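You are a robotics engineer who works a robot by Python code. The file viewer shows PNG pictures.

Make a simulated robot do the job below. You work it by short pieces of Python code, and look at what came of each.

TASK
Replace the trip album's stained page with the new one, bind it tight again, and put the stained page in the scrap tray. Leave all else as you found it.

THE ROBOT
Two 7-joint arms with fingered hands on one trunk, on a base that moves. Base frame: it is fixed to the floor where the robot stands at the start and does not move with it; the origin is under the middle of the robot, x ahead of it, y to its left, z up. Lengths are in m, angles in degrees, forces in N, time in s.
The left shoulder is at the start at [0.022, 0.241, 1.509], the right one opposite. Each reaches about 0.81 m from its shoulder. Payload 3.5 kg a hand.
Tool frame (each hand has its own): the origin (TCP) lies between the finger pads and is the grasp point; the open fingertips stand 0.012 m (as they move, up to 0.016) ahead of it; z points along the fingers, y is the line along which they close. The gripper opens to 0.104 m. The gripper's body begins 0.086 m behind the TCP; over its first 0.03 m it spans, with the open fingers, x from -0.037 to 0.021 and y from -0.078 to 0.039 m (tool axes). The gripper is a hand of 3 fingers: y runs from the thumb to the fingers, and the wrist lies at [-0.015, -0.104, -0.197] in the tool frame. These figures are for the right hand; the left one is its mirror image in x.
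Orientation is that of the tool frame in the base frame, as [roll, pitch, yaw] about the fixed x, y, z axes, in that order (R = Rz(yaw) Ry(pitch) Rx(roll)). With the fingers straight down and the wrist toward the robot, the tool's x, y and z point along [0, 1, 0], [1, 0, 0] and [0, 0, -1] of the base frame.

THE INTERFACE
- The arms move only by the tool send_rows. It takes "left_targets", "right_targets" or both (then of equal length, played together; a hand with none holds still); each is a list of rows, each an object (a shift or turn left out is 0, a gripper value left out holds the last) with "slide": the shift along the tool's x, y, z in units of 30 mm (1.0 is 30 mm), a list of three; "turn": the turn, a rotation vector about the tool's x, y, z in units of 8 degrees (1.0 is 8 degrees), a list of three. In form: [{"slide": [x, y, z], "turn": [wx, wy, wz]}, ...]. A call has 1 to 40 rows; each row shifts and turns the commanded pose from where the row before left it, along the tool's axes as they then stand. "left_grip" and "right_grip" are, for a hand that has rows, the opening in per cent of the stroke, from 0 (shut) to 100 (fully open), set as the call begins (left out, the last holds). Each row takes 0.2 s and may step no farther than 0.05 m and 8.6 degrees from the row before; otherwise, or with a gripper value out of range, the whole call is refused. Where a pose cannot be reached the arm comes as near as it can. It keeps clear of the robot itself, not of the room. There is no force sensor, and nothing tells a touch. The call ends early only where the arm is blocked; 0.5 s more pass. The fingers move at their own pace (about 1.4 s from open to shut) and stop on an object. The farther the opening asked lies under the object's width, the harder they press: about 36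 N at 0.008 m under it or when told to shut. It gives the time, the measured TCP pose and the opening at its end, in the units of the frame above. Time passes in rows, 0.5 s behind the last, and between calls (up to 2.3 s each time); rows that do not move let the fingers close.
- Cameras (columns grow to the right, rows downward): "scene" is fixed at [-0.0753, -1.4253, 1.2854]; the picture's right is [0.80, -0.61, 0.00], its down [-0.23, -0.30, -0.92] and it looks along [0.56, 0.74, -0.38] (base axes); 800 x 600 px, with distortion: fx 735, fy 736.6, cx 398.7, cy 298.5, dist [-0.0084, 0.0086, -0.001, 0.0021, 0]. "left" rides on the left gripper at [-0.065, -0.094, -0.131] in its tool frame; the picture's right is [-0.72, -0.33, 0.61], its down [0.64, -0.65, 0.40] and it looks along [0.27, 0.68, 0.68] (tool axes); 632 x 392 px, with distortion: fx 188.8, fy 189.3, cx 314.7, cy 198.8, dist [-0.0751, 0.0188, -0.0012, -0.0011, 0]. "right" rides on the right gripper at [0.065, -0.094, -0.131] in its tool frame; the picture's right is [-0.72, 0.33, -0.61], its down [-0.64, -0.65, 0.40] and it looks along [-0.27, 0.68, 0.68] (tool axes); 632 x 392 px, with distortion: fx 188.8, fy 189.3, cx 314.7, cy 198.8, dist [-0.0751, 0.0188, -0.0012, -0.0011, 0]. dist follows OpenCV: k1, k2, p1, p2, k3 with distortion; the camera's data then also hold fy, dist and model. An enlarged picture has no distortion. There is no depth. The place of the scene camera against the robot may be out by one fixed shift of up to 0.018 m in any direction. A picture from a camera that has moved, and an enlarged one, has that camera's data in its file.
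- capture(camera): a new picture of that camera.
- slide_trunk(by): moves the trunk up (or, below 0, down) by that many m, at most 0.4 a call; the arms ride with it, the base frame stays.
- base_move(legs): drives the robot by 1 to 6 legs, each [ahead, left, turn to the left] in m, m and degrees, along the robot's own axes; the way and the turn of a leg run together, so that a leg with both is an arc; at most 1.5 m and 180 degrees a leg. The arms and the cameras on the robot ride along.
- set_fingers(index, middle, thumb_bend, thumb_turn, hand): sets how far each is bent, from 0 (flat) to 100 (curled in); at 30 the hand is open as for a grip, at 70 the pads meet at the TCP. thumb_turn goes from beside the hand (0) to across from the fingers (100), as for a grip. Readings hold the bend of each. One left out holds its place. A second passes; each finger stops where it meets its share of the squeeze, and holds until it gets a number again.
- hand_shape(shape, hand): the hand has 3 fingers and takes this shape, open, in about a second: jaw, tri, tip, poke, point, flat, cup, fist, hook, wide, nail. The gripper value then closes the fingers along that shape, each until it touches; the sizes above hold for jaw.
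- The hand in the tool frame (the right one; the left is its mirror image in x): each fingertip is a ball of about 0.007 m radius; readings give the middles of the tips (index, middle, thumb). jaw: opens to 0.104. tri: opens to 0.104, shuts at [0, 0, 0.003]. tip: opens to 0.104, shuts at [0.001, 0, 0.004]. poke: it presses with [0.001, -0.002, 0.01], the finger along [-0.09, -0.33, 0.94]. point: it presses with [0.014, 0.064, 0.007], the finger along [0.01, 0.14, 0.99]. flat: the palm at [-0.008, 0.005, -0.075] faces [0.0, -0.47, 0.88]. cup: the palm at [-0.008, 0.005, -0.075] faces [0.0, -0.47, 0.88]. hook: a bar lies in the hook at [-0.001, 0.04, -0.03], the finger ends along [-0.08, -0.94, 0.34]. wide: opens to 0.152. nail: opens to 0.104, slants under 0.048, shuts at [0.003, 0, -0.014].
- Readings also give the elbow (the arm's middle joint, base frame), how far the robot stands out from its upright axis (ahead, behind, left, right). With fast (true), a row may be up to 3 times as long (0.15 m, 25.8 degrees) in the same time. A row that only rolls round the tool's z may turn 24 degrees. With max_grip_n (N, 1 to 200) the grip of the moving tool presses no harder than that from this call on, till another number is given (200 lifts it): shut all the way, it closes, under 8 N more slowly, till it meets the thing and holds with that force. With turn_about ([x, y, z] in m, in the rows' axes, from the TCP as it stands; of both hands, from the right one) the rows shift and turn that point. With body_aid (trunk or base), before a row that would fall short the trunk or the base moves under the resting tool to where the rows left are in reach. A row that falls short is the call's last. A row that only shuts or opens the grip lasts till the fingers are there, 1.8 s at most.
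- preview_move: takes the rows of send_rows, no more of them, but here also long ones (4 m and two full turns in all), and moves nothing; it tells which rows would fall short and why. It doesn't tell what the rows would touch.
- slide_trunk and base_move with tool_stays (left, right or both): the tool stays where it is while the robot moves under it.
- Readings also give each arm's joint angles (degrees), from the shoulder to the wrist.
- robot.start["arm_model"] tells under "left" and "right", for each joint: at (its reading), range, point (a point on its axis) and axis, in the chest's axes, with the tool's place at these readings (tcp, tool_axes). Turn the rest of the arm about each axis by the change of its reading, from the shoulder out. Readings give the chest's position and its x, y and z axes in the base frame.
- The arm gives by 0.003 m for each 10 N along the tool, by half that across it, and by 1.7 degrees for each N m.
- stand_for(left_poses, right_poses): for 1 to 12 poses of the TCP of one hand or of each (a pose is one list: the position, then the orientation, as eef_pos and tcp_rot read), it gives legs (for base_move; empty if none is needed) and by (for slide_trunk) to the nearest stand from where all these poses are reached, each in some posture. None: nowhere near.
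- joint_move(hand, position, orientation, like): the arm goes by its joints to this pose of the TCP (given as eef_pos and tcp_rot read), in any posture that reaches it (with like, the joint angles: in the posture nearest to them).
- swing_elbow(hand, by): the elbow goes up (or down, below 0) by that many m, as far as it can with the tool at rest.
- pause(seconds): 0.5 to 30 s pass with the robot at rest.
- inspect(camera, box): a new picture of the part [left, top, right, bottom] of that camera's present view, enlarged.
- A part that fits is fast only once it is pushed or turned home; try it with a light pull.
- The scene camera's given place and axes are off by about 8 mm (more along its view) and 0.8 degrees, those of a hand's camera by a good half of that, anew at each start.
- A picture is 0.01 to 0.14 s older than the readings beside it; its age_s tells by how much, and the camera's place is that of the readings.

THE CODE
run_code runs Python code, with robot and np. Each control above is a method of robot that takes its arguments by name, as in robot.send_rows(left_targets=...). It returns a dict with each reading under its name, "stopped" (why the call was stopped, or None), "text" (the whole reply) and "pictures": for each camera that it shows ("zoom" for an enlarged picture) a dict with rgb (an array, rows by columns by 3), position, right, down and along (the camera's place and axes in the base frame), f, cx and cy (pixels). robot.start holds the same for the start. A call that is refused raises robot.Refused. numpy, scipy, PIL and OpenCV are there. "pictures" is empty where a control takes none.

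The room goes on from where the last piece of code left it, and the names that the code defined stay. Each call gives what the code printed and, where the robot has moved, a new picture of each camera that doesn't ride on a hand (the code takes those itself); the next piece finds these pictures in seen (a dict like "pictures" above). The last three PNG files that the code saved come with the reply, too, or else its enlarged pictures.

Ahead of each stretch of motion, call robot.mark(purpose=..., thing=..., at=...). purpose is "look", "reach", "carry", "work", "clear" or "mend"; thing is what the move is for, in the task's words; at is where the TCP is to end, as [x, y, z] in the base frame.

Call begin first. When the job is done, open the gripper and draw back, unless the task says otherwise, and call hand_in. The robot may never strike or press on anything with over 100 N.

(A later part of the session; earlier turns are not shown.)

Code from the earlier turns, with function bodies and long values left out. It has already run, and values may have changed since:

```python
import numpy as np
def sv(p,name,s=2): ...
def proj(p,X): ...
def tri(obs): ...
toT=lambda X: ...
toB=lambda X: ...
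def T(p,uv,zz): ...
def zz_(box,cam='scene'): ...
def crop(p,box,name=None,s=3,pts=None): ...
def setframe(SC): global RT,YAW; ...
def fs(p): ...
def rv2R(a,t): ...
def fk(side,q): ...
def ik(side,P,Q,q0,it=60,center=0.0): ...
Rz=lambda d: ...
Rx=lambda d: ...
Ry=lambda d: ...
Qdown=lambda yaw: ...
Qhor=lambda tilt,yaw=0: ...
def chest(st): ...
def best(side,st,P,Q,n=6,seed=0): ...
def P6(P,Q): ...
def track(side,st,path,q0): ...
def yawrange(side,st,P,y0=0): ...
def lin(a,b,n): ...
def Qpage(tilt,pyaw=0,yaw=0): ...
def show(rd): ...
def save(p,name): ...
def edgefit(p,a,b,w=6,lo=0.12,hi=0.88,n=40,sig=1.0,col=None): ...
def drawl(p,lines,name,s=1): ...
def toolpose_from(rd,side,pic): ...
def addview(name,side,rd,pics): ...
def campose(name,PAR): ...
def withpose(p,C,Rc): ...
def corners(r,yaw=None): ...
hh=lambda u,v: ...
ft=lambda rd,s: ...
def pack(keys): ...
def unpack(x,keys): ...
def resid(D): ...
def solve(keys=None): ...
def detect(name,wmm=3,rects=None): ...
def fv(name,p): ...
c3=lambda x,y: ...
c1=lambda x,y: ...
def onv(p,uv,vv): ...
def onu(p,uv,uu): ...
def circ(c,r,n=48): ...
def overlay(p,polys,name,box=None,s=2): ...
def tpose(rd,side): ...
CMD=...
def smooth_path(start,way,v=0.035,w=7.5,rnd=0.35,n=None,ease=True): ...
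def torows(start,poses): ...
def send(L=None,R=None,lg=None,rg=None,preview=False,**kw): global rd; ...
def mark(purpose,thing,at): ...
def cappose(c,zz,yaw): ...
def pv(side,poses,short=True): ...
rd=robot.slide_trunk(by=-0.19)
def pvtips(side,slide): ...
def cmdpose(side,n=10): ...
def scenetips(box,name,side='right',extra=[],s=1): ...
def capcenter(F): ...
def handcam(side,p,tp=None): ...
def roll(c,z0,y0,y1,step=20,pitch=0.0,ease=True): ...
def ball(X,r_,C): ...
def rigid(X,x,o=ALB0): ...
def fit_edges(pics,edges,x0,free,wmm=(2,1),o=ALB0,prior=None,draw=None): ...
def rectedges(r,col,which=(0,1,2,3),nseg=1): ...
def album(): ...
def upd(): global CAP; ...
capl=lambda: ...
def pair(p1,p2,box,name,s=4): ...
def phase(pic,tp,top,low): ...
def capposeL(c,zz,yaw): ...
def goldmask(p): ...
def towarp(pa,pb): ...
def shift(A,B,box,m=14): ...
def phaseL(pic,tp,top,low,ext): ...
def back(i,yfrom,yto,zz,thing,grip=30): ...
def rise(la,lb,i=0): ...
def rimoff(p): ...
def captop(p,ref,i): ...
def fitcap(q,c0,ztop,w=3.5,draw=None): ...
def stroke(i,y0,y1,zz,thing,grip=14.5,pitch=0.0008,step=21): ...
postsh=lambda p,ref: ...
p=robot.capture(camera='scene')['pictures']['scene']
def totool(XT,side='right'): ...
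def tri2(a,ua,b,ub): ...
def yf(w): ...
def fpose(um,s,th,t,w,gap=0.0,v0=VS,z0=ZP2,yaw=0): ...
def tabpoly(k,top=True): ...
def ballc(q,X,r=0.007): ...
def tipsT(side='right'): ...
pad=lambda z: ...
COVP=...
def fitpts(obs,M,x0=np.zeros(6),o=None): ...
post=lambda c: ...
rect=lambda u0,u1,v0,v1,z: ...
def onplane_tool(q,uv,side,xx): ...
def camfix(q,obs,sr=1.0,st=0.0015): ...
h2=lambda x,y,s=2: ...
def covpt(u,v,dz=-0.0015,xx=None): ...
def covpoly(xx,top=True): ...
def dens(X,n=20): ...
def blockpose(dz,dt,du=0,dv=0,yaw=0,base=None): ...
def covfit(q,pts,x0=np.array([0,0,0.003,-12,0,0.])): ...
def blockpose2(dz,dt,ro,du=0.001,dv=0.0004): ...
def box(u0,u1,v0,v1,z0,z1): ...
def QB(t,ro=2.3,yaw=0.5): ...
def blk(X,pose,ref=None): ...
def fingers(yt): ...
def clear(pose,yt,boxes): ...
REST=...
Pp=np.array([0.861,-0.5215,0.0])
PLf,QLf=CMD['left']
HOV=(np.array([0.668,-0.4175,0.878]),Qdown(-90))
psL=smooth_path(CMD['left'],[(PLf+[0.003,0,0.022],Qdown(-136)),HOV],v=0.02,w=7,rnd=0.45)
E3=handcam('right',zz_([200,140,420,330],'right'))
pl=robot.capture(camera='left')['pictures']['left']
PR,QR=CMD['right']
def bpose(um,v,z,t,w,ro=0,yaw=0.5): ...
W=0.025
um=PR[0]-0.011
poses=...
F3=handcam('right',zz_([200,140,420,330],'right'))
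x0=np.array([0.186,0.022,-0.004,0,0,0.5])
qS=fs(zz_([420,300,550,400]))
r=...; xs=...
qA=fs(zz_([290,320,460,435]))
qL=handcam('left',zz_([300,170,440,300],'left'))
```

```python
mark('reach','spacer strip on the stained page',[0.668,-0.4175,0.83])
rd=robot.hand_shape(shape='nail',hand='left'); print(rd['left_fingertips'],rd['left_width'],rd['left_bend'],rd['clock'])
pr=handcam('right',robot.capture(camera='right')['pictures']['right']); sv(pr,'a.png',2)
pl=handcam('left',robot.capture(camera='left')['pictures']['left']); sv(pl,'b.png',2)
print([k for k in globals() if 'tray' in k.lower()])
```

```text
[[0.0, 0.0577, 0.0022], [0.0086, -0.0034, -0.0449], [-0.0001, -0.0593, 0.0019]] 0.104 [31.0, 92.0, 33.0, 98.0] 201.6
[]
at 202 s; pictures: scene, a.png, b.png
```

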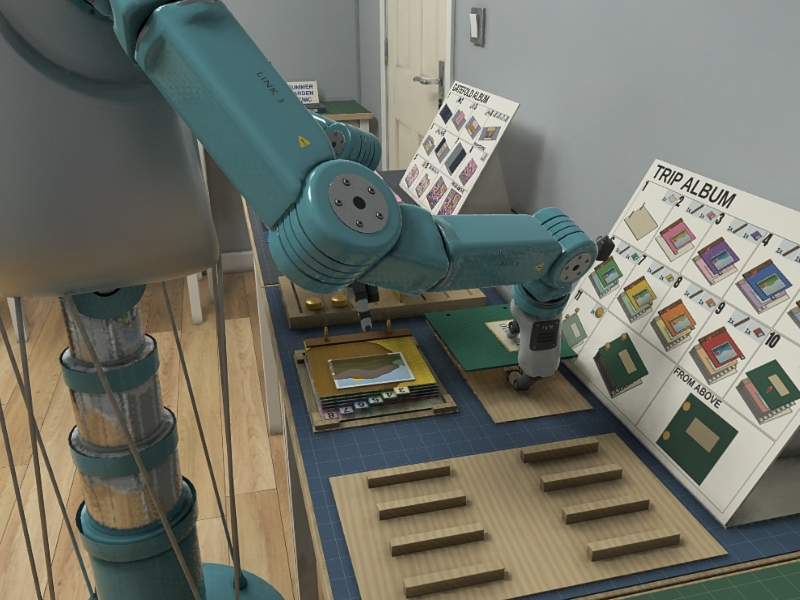

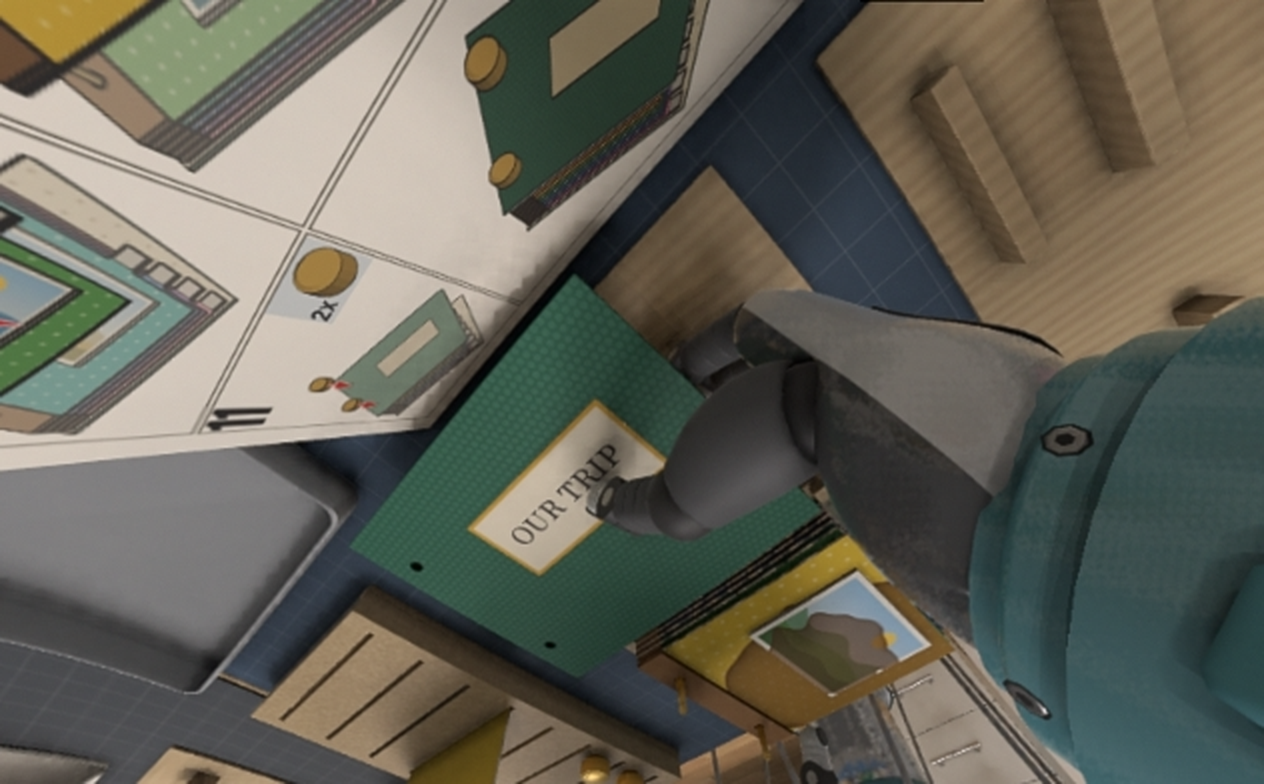

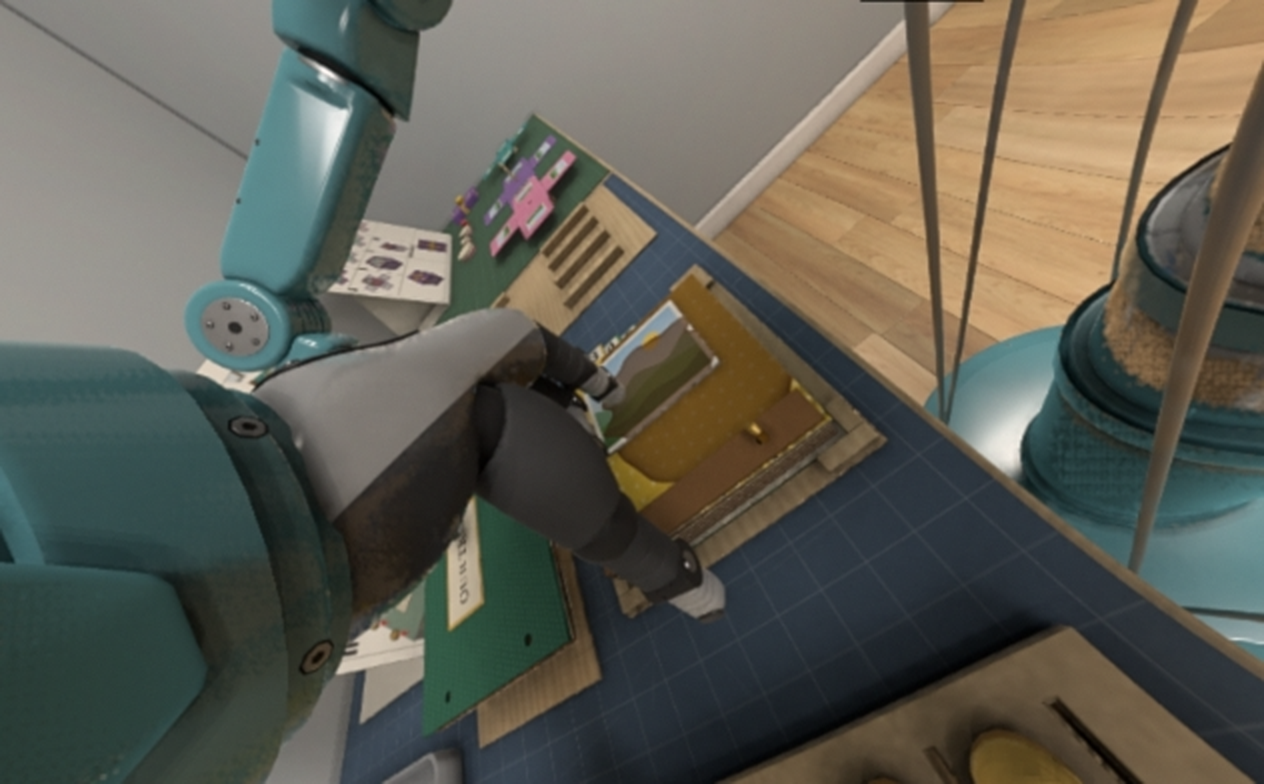

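```python
s0=fs(p)  # scene picture from the start of this stretch
print(s0['rgb'].shape)
crop(s0,(460,230,620,330),'a.png',s=7)
zr=handcam('right',zz_([0,200,200,370],'right')); sv(zr,'b.png',2)
```

```text
(600, 800, 3)
at 202 s; pictures: a.png, b.png
```

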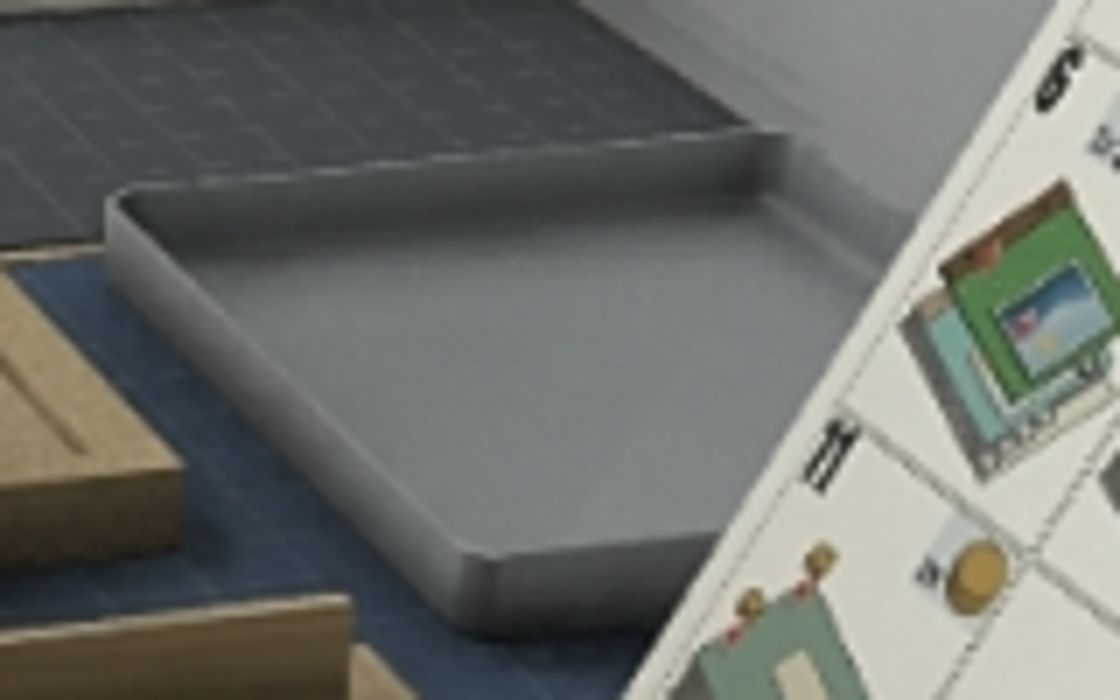

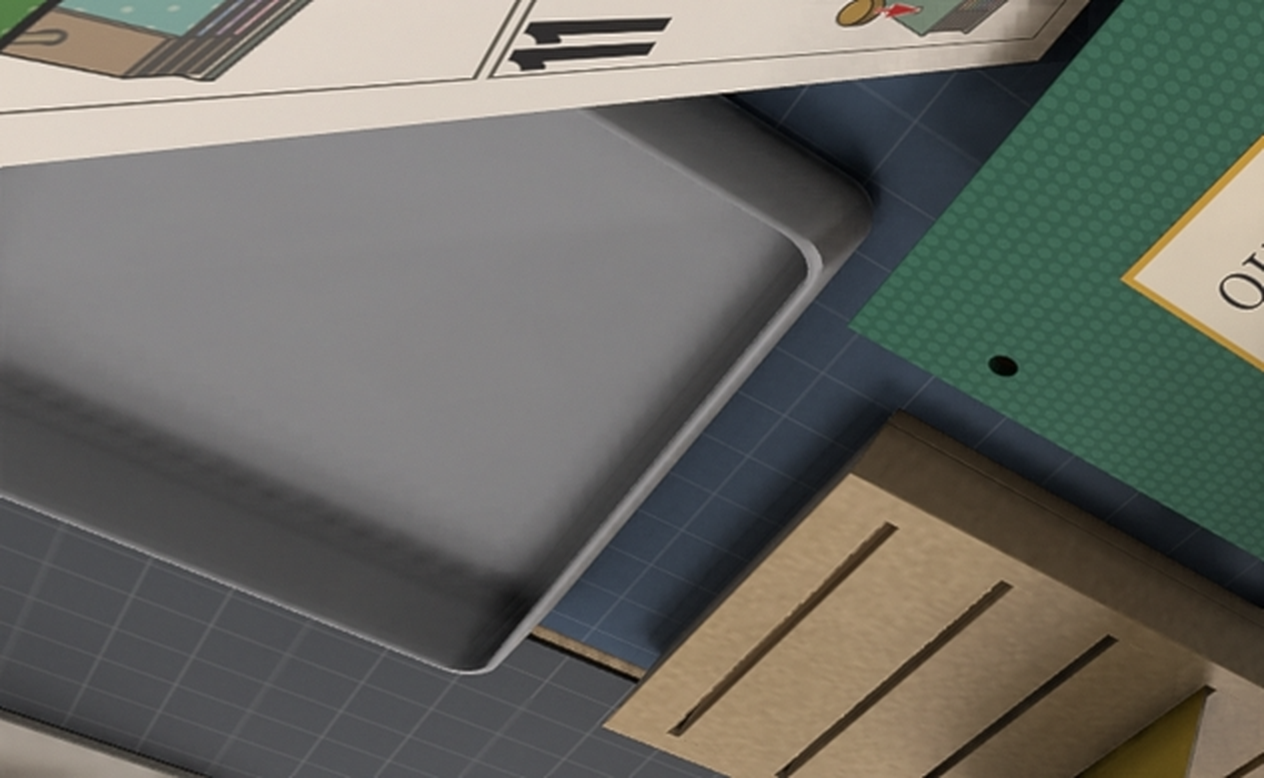

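```python
c7=lambda x,y:((x+.5)/7-.5+460,(y+.5)/7-.5+230)
X,e=tri([(s0,c7(470,556)),(zr,h2(815,258))]); print('near right',toT(X),e)
X,e=tri([(s0,c7(110,196)),(zr,h2(478,672))]); print('near left',toT(X),e)
for z in (0.82,0.822): print([T(s0,c7(*uv),z).round(3) for uv in [(470,556),(110,196),(790,135),(718,533)]],[T(zr,h2(*uv),z).round(3) for uv in [(815,258),(478,672),(0,497),(585,113),(650,475)]])
print(toT(np.array(rd['chest position'])),rd['trunk travel left (down, up)'])
```

```text
near right [ 0.9445 -0.3701  0.8223] [0.0001, 0.0001]
near left [ 0.9416 -0.1395  0.8266] [0.001, 0.001]
[array([ 0.947, -0.365,  0.82 ]), array([ 0.949, -0.119,  0.82 ]), array([ 1.145, -0.123,  0.82 ]), array([ 1.006, -0.368,  0.82 ])] [array([ 0.945, -0.367,  0.82 ]), array([ 0.942, -0.124,  0.82 ]), array([ 1.075, -0.114,  0.82 ]), array([ 1.004, -0.369,  0.82 ]), array([ 0.941, -0.259,  0.82 ])]
[array([ 0.945, -0.369,  0.822]), array([ 0.947, -0.125,  0.822]), array([ 1.142, -0.128,  0.822]), array([ 1.004, -0.372,  0.822])] [array([ 0.945, -0.37 ,  0.822]), array([ 0.942, -0.13 ,  0.822]), array([ 1.074, -0.12 ,  0.822]), array([ 1.003, -0.372,  0.822]), array([ 0.941, -0.263,  0.822])]
[ 0.3458 -0.3701  1.3184] [-0.413, 0.341]
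at 202 s; pictures: none, as the robot has not moved
```

```python
CMD['right']=cmdpose('right')
mid=[(np.array([0.86,-0.58,0.84]),Qhor(29)),(np.array([0.705,-0.55,0.89]),Qhor(15)),(np.array([0.84,-0.50,0.90]),Qhor(12,-40))]
for P_,t,yw,py in [((0.985,-0.30,0.852),20,-90,0),((0.985,-0.315,0.852),20,-90,0),((0.985,-0.315,0.852),20,-82,0),((0.985,-0.315,0.848),28,-85,0),((0.985,-0.31,0.852),18,-90,15),((0.985,-0.29,0.852),18,-90,15)]:
    print(P_,t,yw,py,pv('right',mid+[(np.array([0.94,-0.36,0.89]),Qpage(12,py,yw+12)),(np.array(P_),Qpage(t,py,yw))]))
```

```text
(0.985, -0.3, 0.852) 20 -90 0 right hand would fall short: row 4, 5 (row 4: the arm would meet the robot's body; short by 0.056 m and 13.0 degrees; another posture of the arm reaches the last pose; with body_aid the robot looks for a place from which the rows are in reach)
(0.985, -0.315, 0.852) 20 -90 0 right hand would fall short: row 4, 5 (row 4: the arm would meet the robot's body; short by 0.056 m and 13.0 degrees; another posture of the arm reaches the last pose; with body_aid the robot looks for a place from which the rows are in reach)
(0.985, -0.315, 0.852) 20 -82 0 right hand would fall short: row 4, 5 (row 4: the arm would meet the robot's body; short by 0.03 m and 5.0 degrees; another posture of the arm reaches the last pose; with body_aid the robot looks for a place from which the rows are in reach)
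(0.985, -0.315, 0.848) 28 -85 0 right hand would fall short: row 4, 5 (row 4: the arm would meet the robot's body; short by 0.041 m and 8.0 degrees; another posture of the arm reaches the last pose; with body_aid the robot looks for a place from which the rows are in reach)
(0.985, -0.31, 0.852) 18 -90 15 right hand would fall short: row 5 (row 5: the arm would meet the robot's body; short by 0.069 m and 13.0 degrees; another posture of the arm reaches the last pose; with body_aid the robot looks for a place from which the rows are in reach)
(0.985, -0.29, 0.852) 18 -90 15 right hand would fall short: row 5 (row 5: the arm would meet the robot's body; short by 0.083 m and 13.0 degrees; another posture of the arm reaches the last pose; with body_aid the robot looks for a place from which the rows are in reach)
at 202 s; pictures: scene
```

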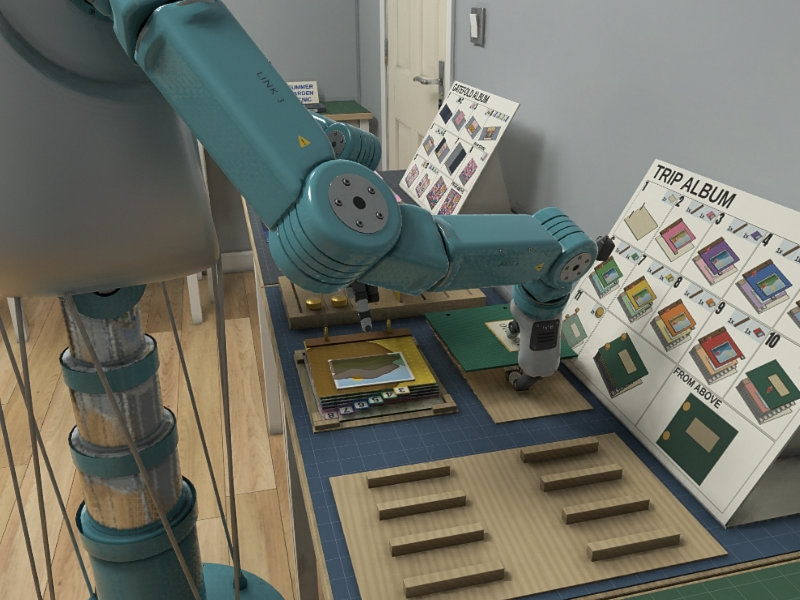

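```python
for n,uv in dict(ns=(105,183),nf=(117,231),fs=(833,101),ff=(858,147)).items(): print(n,T(qA,h2(*uv,1.5),0.8323).round(4))
for n,uv in dict(tipn=(253,96),tipf=(695,46)).items(): print(n,T(qA,h2(*uv,1.5),0.853).round(4))
for n,uv in dict(basen=(258,190),basef=(699,140)).items(): print(n,T(qA,h2(*uv,1.5),0.8323).round(4))
for n,uv in dict(t3a=(746,567),t3b=(848,553),t3c=(729,521),p3n=(195,587),p3f=(1032,486)).items(): print(n,T(qA,h2(*uv,1.5),0.8292).round(4))
for n,uv in dict(t4a=(661,602),t4b=(758,589),p4n=(214,612),p4f=(1046,500)).items(): print(n,T(qA,h2(*uv,1.5),0.8248).round(4))
print('left cam')
for n,uv in dict(nf=(785,140),ns=(868,224),mf=(330,493),ms=(414,560),hole=(680,286)).items(): print(n,T(qL,h2(*uv),0.8323).round(4))
print(T(qL,h2(645,248),0.853))
X,e=tri([(qA,h2(253,96,1.5)),(qL,h2(645,248))]); print(toT(X),e)
X,e=tri([(qA,h2(105,183,1.5)),(qL,h2(868,224))]); print(toT(X),e)
X,e=tri([(qA,h2(117,231,1.5)),(qL,h2(785,140))]); print(toT(X),e)
```

```text
ns [ 0.5924 -0.4074  0.8323]
nf [ 0.5919 -0.4293  0.8323]
fs [ 0.7424 -0.4083  0.8323]
ff [ 0.7417 -0.4306  0.8323]
tipn [ 0.6214 -0.4186  0.853 ]
tipf [ 0.7111 -0.4184  0.853 ]
basen [ 0.6214 -0.4185  0.8323]
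basef [ 0.7115 -0.4191  0.8323]
t3a [ 0.6811 -0.581   0.8292]
t3b [ 0.6995 -0.5809  0.8292]
t3c [ 0.682  -0.5648  0.8292]
p3n [ 0.5875 -0.5631  0.8292]
p3f [ 0.7373 -0.5666  0.8292]
t4a [ 0.6658 -0.5815  0.8248]
t4b [ 0.6831 -0.5815  0.8248]
p4n [ 0.5903 -0.5648  0.8248]
p4f [ 0.7405 -0.5647  0.8248]
left cam
nf [ 0.5907 -0.4307  0.8323]
ns [ 0.5909 -0.4089  0.8323]
mf [ 0.7029 -0.4308  0.8323]
ms [ 0.6916 -0.4085  0.8323]
hole [ 0.6211 -0.4204  0.8323]
[ 0.6199 -0.4186  0.853 ]
[ 0.6206 -0.4187  0.853 ] [0.0007, 0.0007]
[ 0.5916 -0.4087  0.8329] [0.0006, 0.0006]
[ 0.5913 -0.4304  0.8329] [0.0005, 0.0005]
at 202 s; pictures: none, as the robot has not moved
```

```python
CMD['left']=cmdpose('left')
PR,QR=CMD['right']
ZP3=0.828
pre3=fpose(0.694,0.200,0,35,0.025,gap=0.002,z0=ZP3)
way=[(PR+[0,-0.056,0.001],QR),(np.array([0.80,-0.602,0.848]),Qhor(32)),(pre3[0]+[0.012,-0.002,0.004],Qhor(35)),pre3]
psR=smooth_path(CMD['right'],way,v=0.02,w=4,rnd=0.4)
JIG={'base':(0.576,0.757,-0.600,-0.393,0.8,0.804),'cb':(0.725,0.757,-0.600,-0.568,0.8,0.811),'back':(0.589,0.745,-0.585,-0.403,0.8,0.8072),'stack':(0.588,0.742,-0.565,-0.406,0.8,0.8248),
     'tab4':(0.665,0.684,-0.5815,-0.56,0.8236,0.8248),'tab5':(0.647,0.666,-0.5815,-0.56,0.8192,0.8204),'pad4':(0.616,0.715,-0.556,-0.478,0.82,0.828),'blk':(0.772,0.931,-0.569,-0.385,0.8365,0.842),'blkp':(0.775,0.928,-0.548,-0.385,0.828,0.842)}
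print(len(psR),[clear(p_,0.0195,{**REST,**JIG}) for p_ in psR])
PLf,QLf=CMD['left']
tL=(np.array([0.666,-0.4195,0.850]),Qdown(-90))
psL=[CMD['left']]*3+smooth_path(CMD['left'],[tL],v=0.006,w=3)
print(len(psL),pv('right',psR))
```

```text
13 [{'board': np.float64(2.0), 'table': np.float64(5.0), 'blk': np.float64(6.6), 'blkp': np.float64(1.7)}, {'board': np.float64(2.3), 'table': np.float64(5.3), 'blk': np.float64(9.9), 'blkp': np.float64(2.0)}, {'board': np.float64(2.8), 'table': np.float64(5.8), 'blk': np.float64(9.4)}, {'board': np.float64(4.3), 'table': np.float64(7.3)}, {'board': np.float64(6.8), 'table': np.float64(9.8)}, {'board': np.float64(9.7)}, {'board': np.float64(11.5)}, {}, {'cb': np.float64(11.4)}, {'cb': np.float64(10.1)}, {'table': np.float64(11.5), 'cb': np.float64(8.7)}, {'table': np.float64(9.4), 'cb': np.float64(7.7)}, {'table': np.float64(6.8), 'base': np.float64(9.6), 'cb': np.float64(10.5)}]
10 every row is in reach
at 202 s; pictures: scene
```

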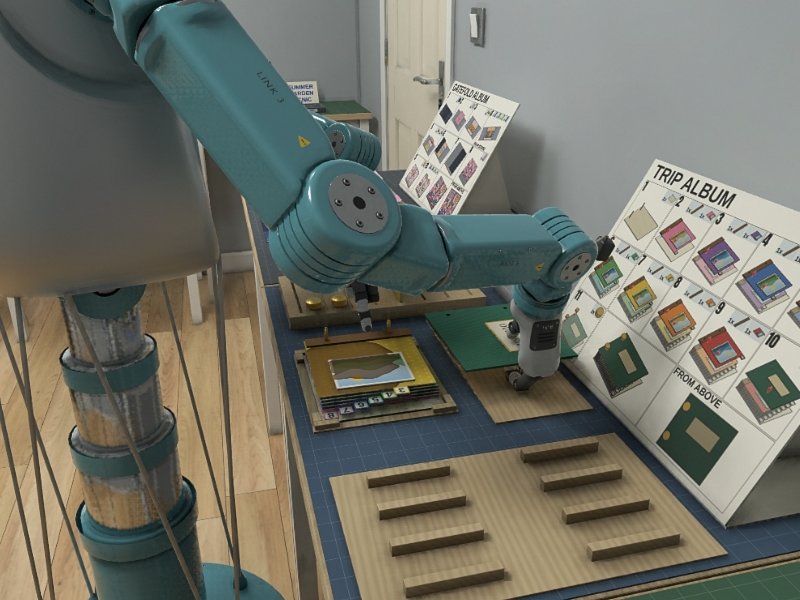

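```python
psR=[(PR+[0,-0.003,0],QR),(PR+[0,-0.010,0],QR),(PR+[0,-0.021,0.0002],QR)]
psR+=smooth_path(psR[-1],[(PR+[0,-0.058,0.001],QR)]+way[1:],v=0.019,w=4,rnd=0.4,ease=False)
psR+=[pre3]
psR[-2]=((psR[-2][0]*0.75+psR[-3][0]*0.25),psR[-2][1])
print([p_[0].round(3) for p_ in psR])
mark('reach','stained page and its spacer strip',pre3[0])
send(L=psL,R=psR,lg=27)
print(rd['left_fingertips'],rd['left_bend'])
CMD['left']=cmdpose('left'); CMD['right']=cmdpose('right')
G1=handcam('left',zz_([280,180,380,260],'left')); G2=handcam('right',zz_([250,250,330,330],'right')); G3=fs(zz_([315,295,405,365]))
overlay(G1,[ballc(G1,x_) for x_ in tipsT('left')[[0,2]]],'a.png',s=2); sv(G2,'b.png',2); overlay(G3,[ballc(G3,x_) for x_ in tipsT('left')[[0,2]]],'c.png',s=1.5)
```

```text
[array([ 0.861, -0.523,  0.838]), array([ 0.861, -0.53 ,  0.838]), array([ 0.861, -0.541,  0.838]), array([ 0.861, -0.559,  0.838]), array([ 0.858, -0.575,  0.839]), array([ 0.845, -0.584,  0.841]), array([ 0.828, -0.591,  0.844]), array([ 0.811, -0.597,  0.846]), array([ 0.794, -0.6  ,  0.847]), array([ 0.776, -0.601,  0.846]), array([ 0.758, -0.601,  0.845]), array([ 0.74 , -0.601,  0.843]), array([ 0.722, -0.6  ,  0.842]), array([ 0.709, -0.599,  0.838]), array([ 0.705, -0.598,  0.837])]
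left t 205.0 at [ 0.6665 -0.4191  0.8494] err mm [ 0.5  0.4 -0.6] deg [ 0.1 -0.4 -0.1] w 0.027 q [53.0, -2.4, -90.8, 69.3, 76.8, -48.1, -44.6]
right t 205.0 at [ 0.704  -0.5963  0.8354] err mm [-1.   1.8 -1.9] deg [ 0.1  0.1 -0.3] w 0.0251 q [-21.4, 55.3, -7.8, 107.0, 63.1, -59.9, 121.4]
[[-0.0022, 0.0209, -0.014], [0.009, -0.0045, -0.0463], [-0.002, -0.0225, -0.0152]] [71.0, 93.0, 50.0, 100.0]
at 205 s; pictures: scene, a.png, b.png, c.png
```

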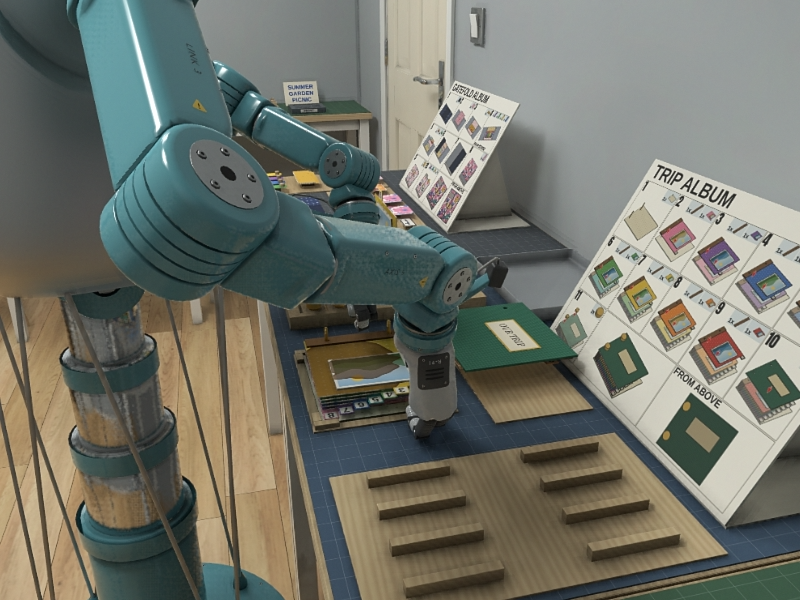

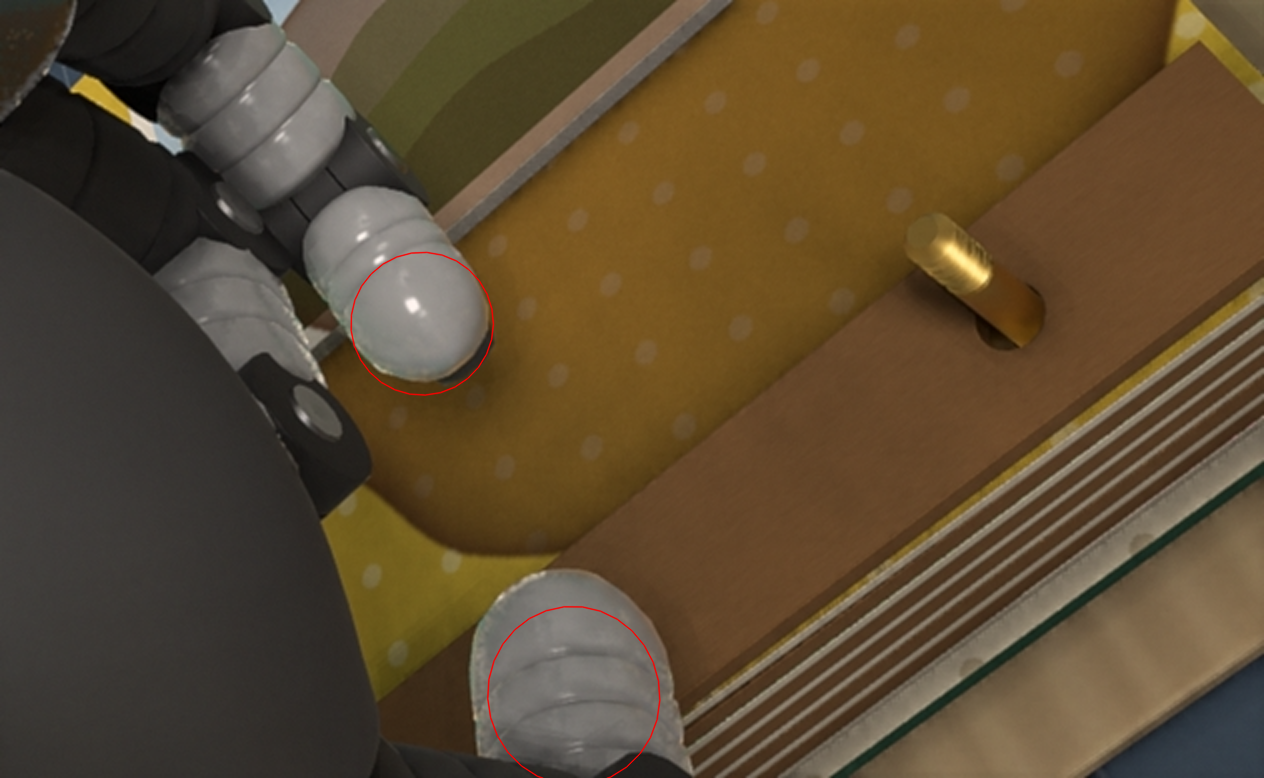

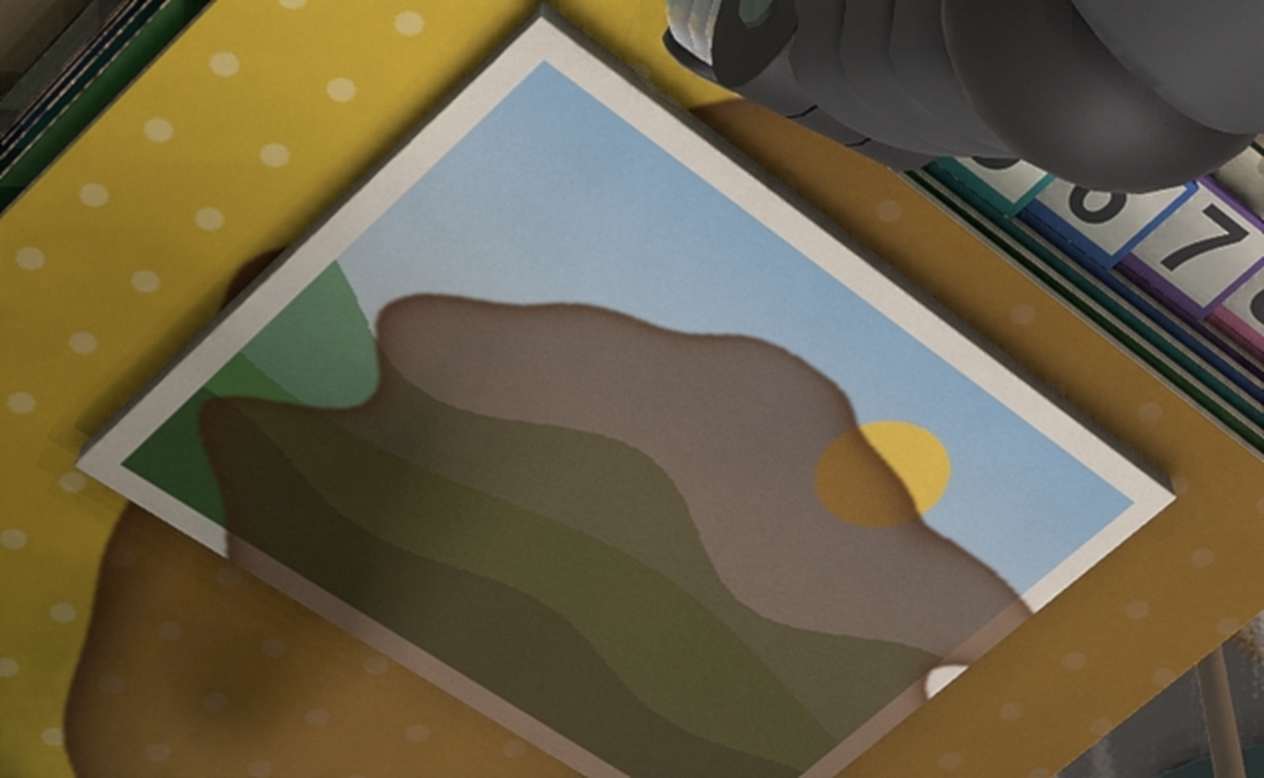

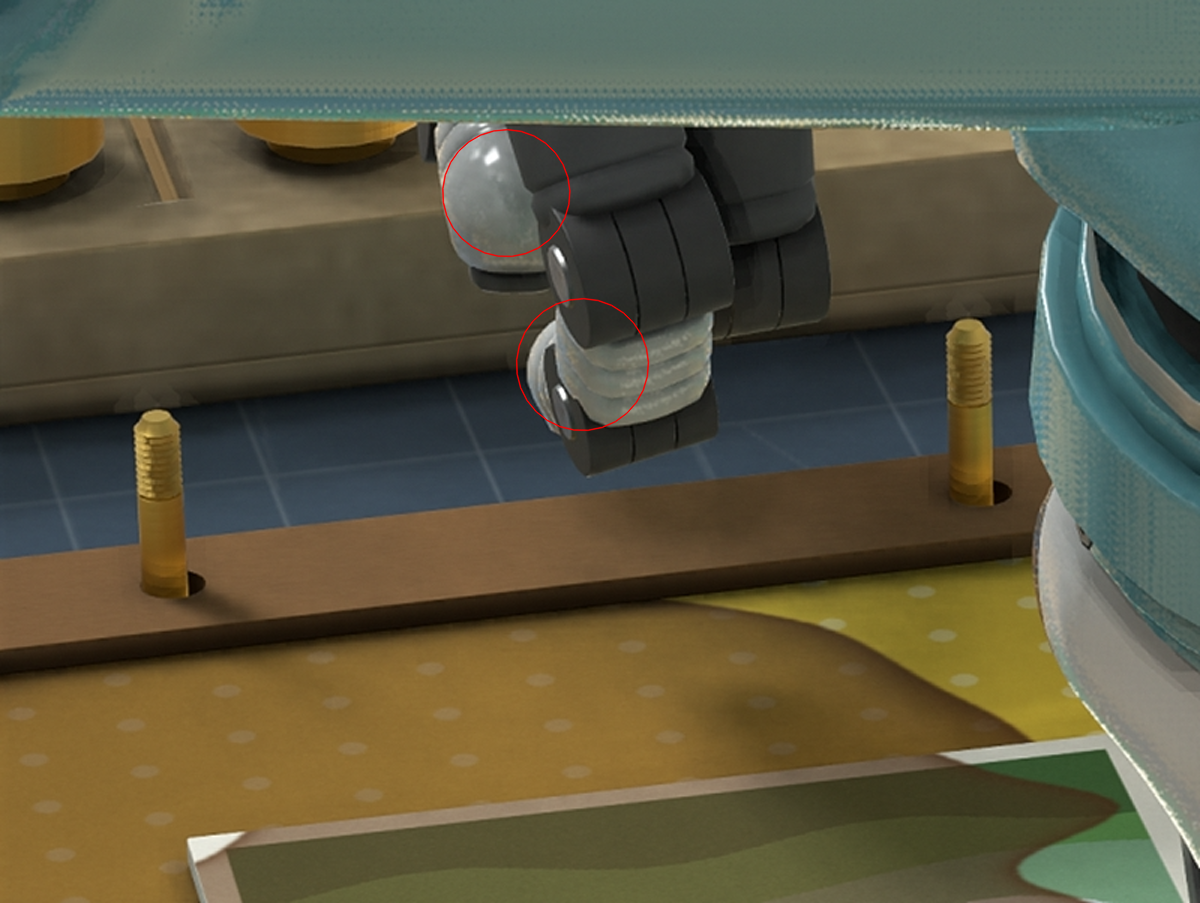

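```python
prr=handcam('right',robot.capture(camera='right')['pictures']['right'])
uv=proj(prr,np.array([toB(x_) for x_ in tipsT('left')])); print(uv)
c=uv[[0,2]].mean(0); 
G4=handcam('right',zz_([c[0]-45,max(0,c[1]-50),c[0]+45,min(391,c[1]+20)],'right'))
overlay(G4,[ballc(G4,x_) for x_ in tipsT('left')[[0,2]]],'a.png',s=2); sv(G4,'b.png',2)
```

```text
[[238.4216 365.4869]
 [199.4613 416.4453]
 [214.0679 386.3992]]
at 205 s; pictures: a.png, b.png
```

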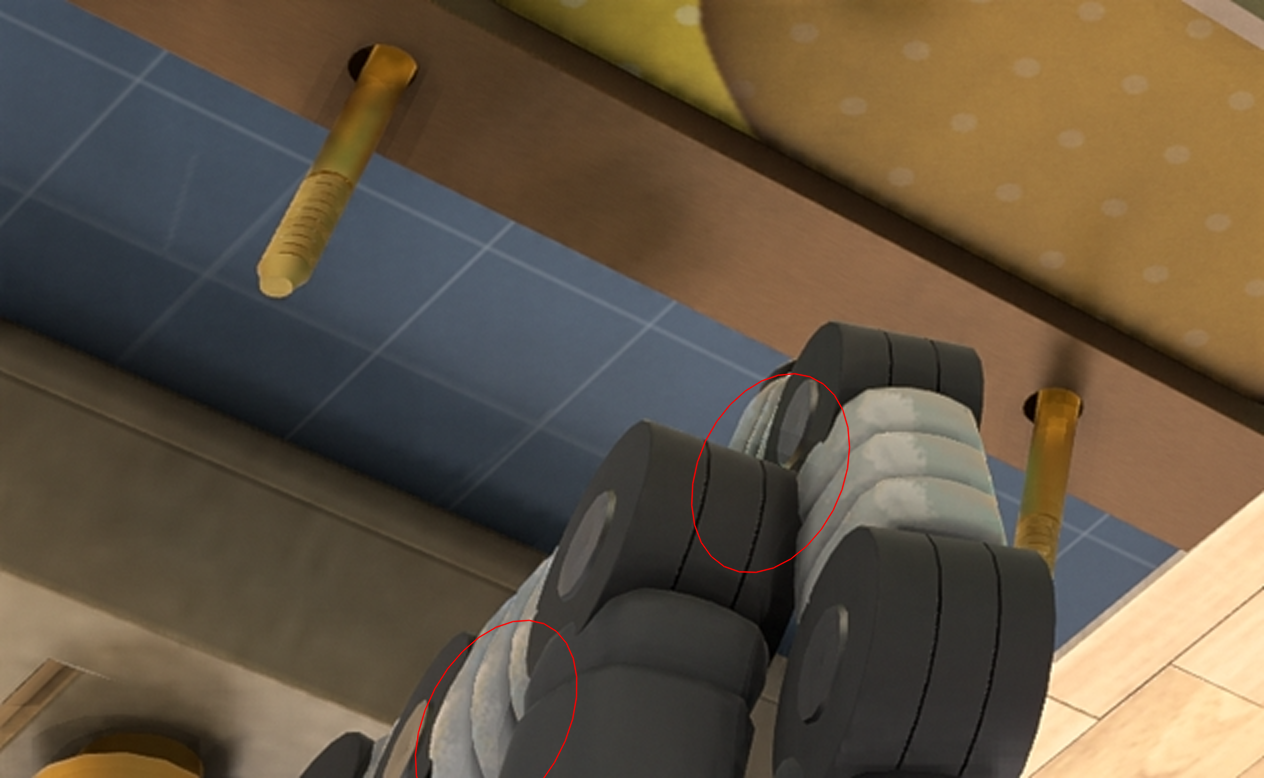

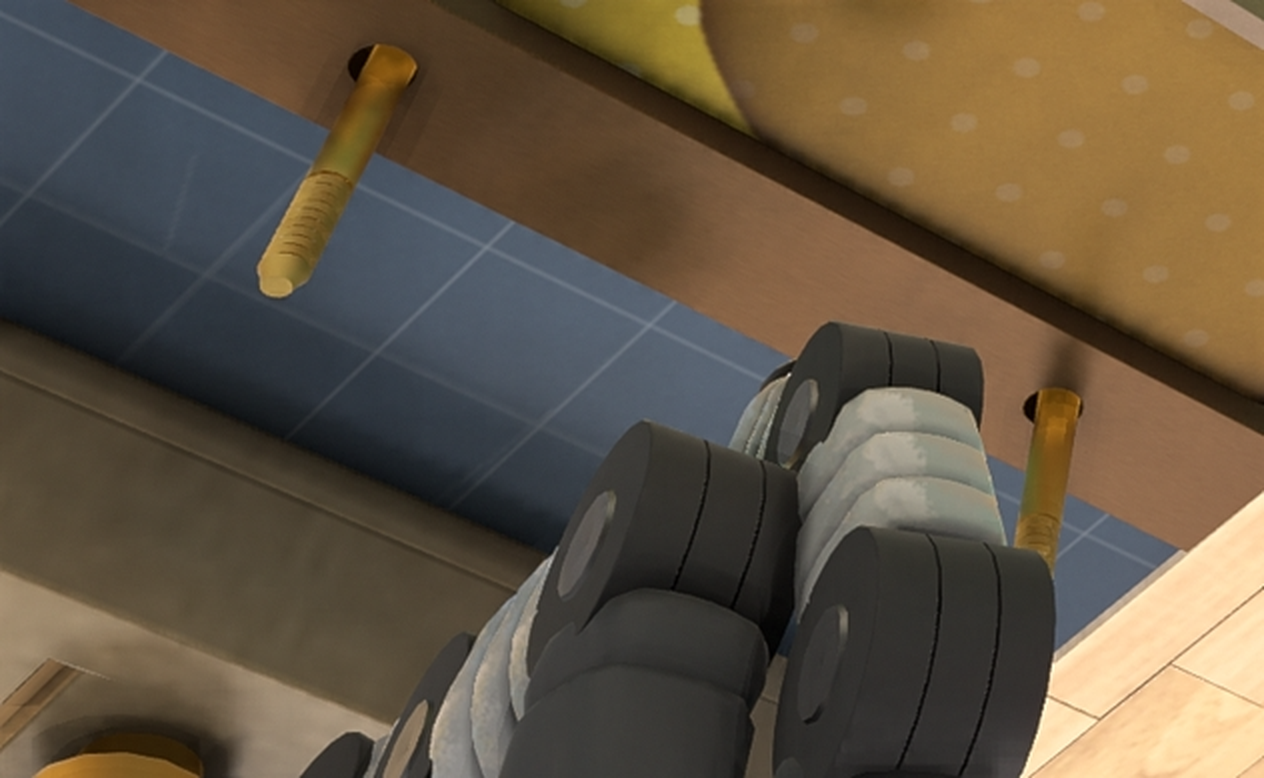

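```python
QS=Qdown(-90)@Rx(2.5); PS=np.array([0.6685,-0.420,0.826])
poses=smooth_path(CMD['left'],[(PS,QS)],v=0.006,w=3)
mark('reach','spacer strip on the stained page',PS)
send(L=poses)
print(rd['left_fingertips'])
H1=handcam('left',zz_([280,180,380,260],'left')); H3=fs(zz_([330,305,390,350]))
overlay(H1,[ballc(H1,x_) for x_ in tipsT('left')[[0,2]]],'a.png',s=2); overlay(H3,[ballc(H3,x_) for x_ in tipsT('left')[[0,2]]],'b.png',s=1.5)
H2=handcam('right',zz_([190,310,280,380],'right')); sv(H2,'c.png',2)
```

```text
left t 206.5 at [ 0.6683 -0.4191  0.8264] err mm [-0.2  0.9  0.4] deg [ 0.1  0.2 -0.1] w 0.027 q [51.6, -5.8, -91.6, 62.2, 76.9, -48.2, -47.5]
[[-0.0022, 0.0209, -0.014], [0.009, -0.0045, -0.0463], [-0.002, -0.0225, -0.0152]]
at 207 s; pictures: scene, a.png, b.png, c.png
```

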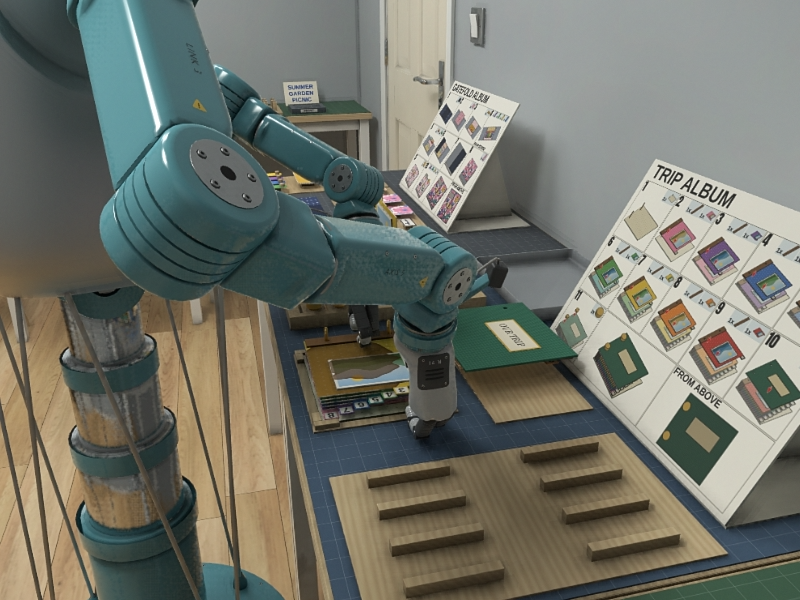

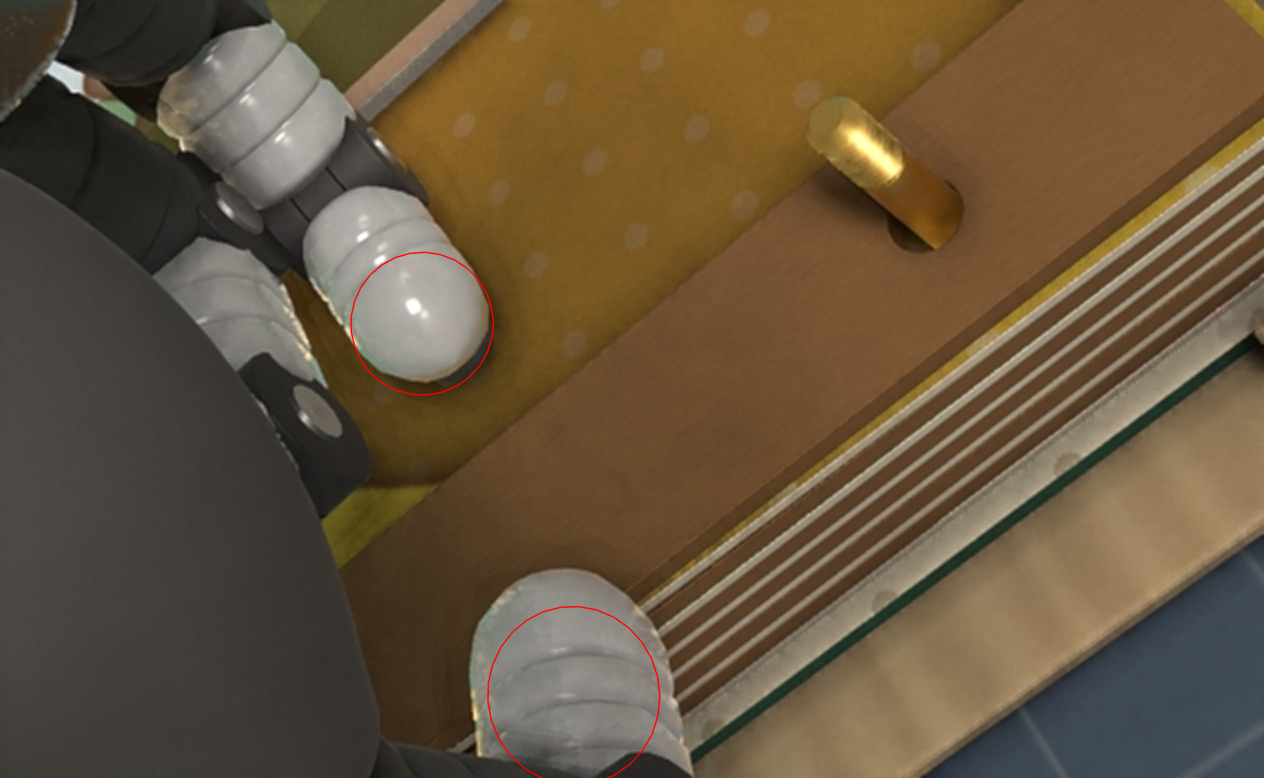

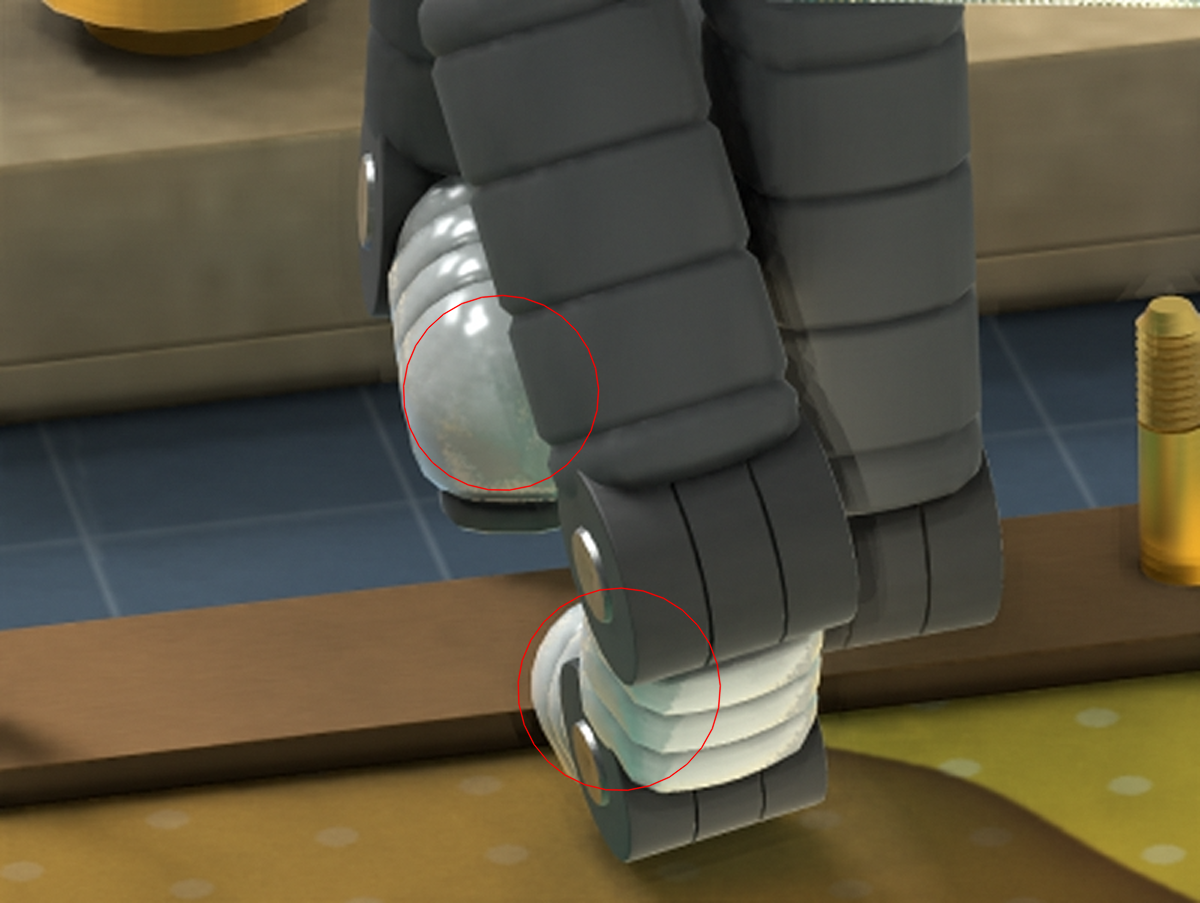

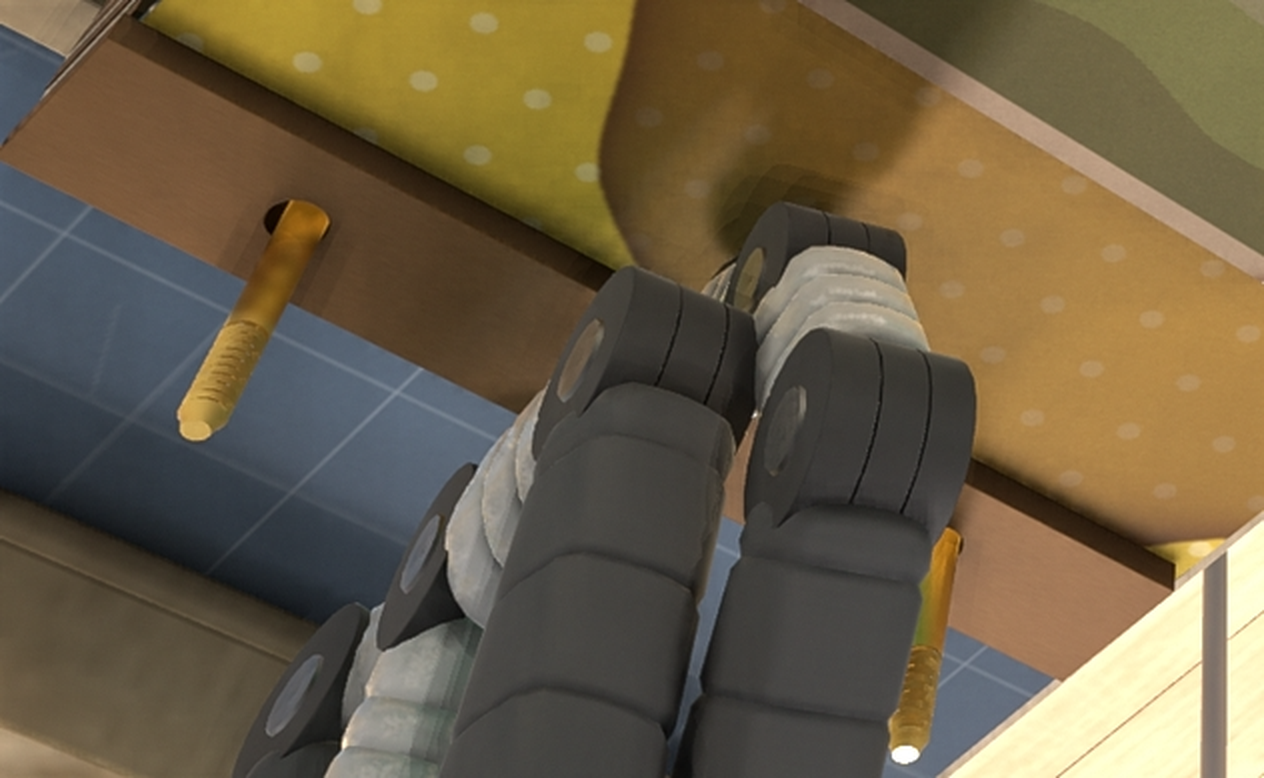

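```python
PS2=PS+[0,0,-0.0003]
send(L=[(PS2,QS)],lg=0,max_grip_n=5)
print(rd['left_fingertips'],rd['left_bend'],rd['clock'])
H1=handcam('left',zz_([280,180,380,260],'left')); H3=fs(zz_([330,305,390,350]))
sv(H1,'a.png',2); sv(H3,'b.png',1.5)
```

```text
left t 208.7 at [ 0.6683 -0.419   0.8266] err mm [-0.2  1.   0.9] deg [ 0.1  0.2 -0.1] w 0.0002 q [51.6, -5.7, -91.6, 62.2, 76.9, -48.2, -47.4]
[[-0.0045, 0.0072, -0.0137], [0.0087, -0.0038, -0.0492], [-0.0025, -0.0047, -0.0157]] [75.0, 94.0, 52.0, 100.0] 208.7
at 209 s; pictures: scene, a.png, b.png
```

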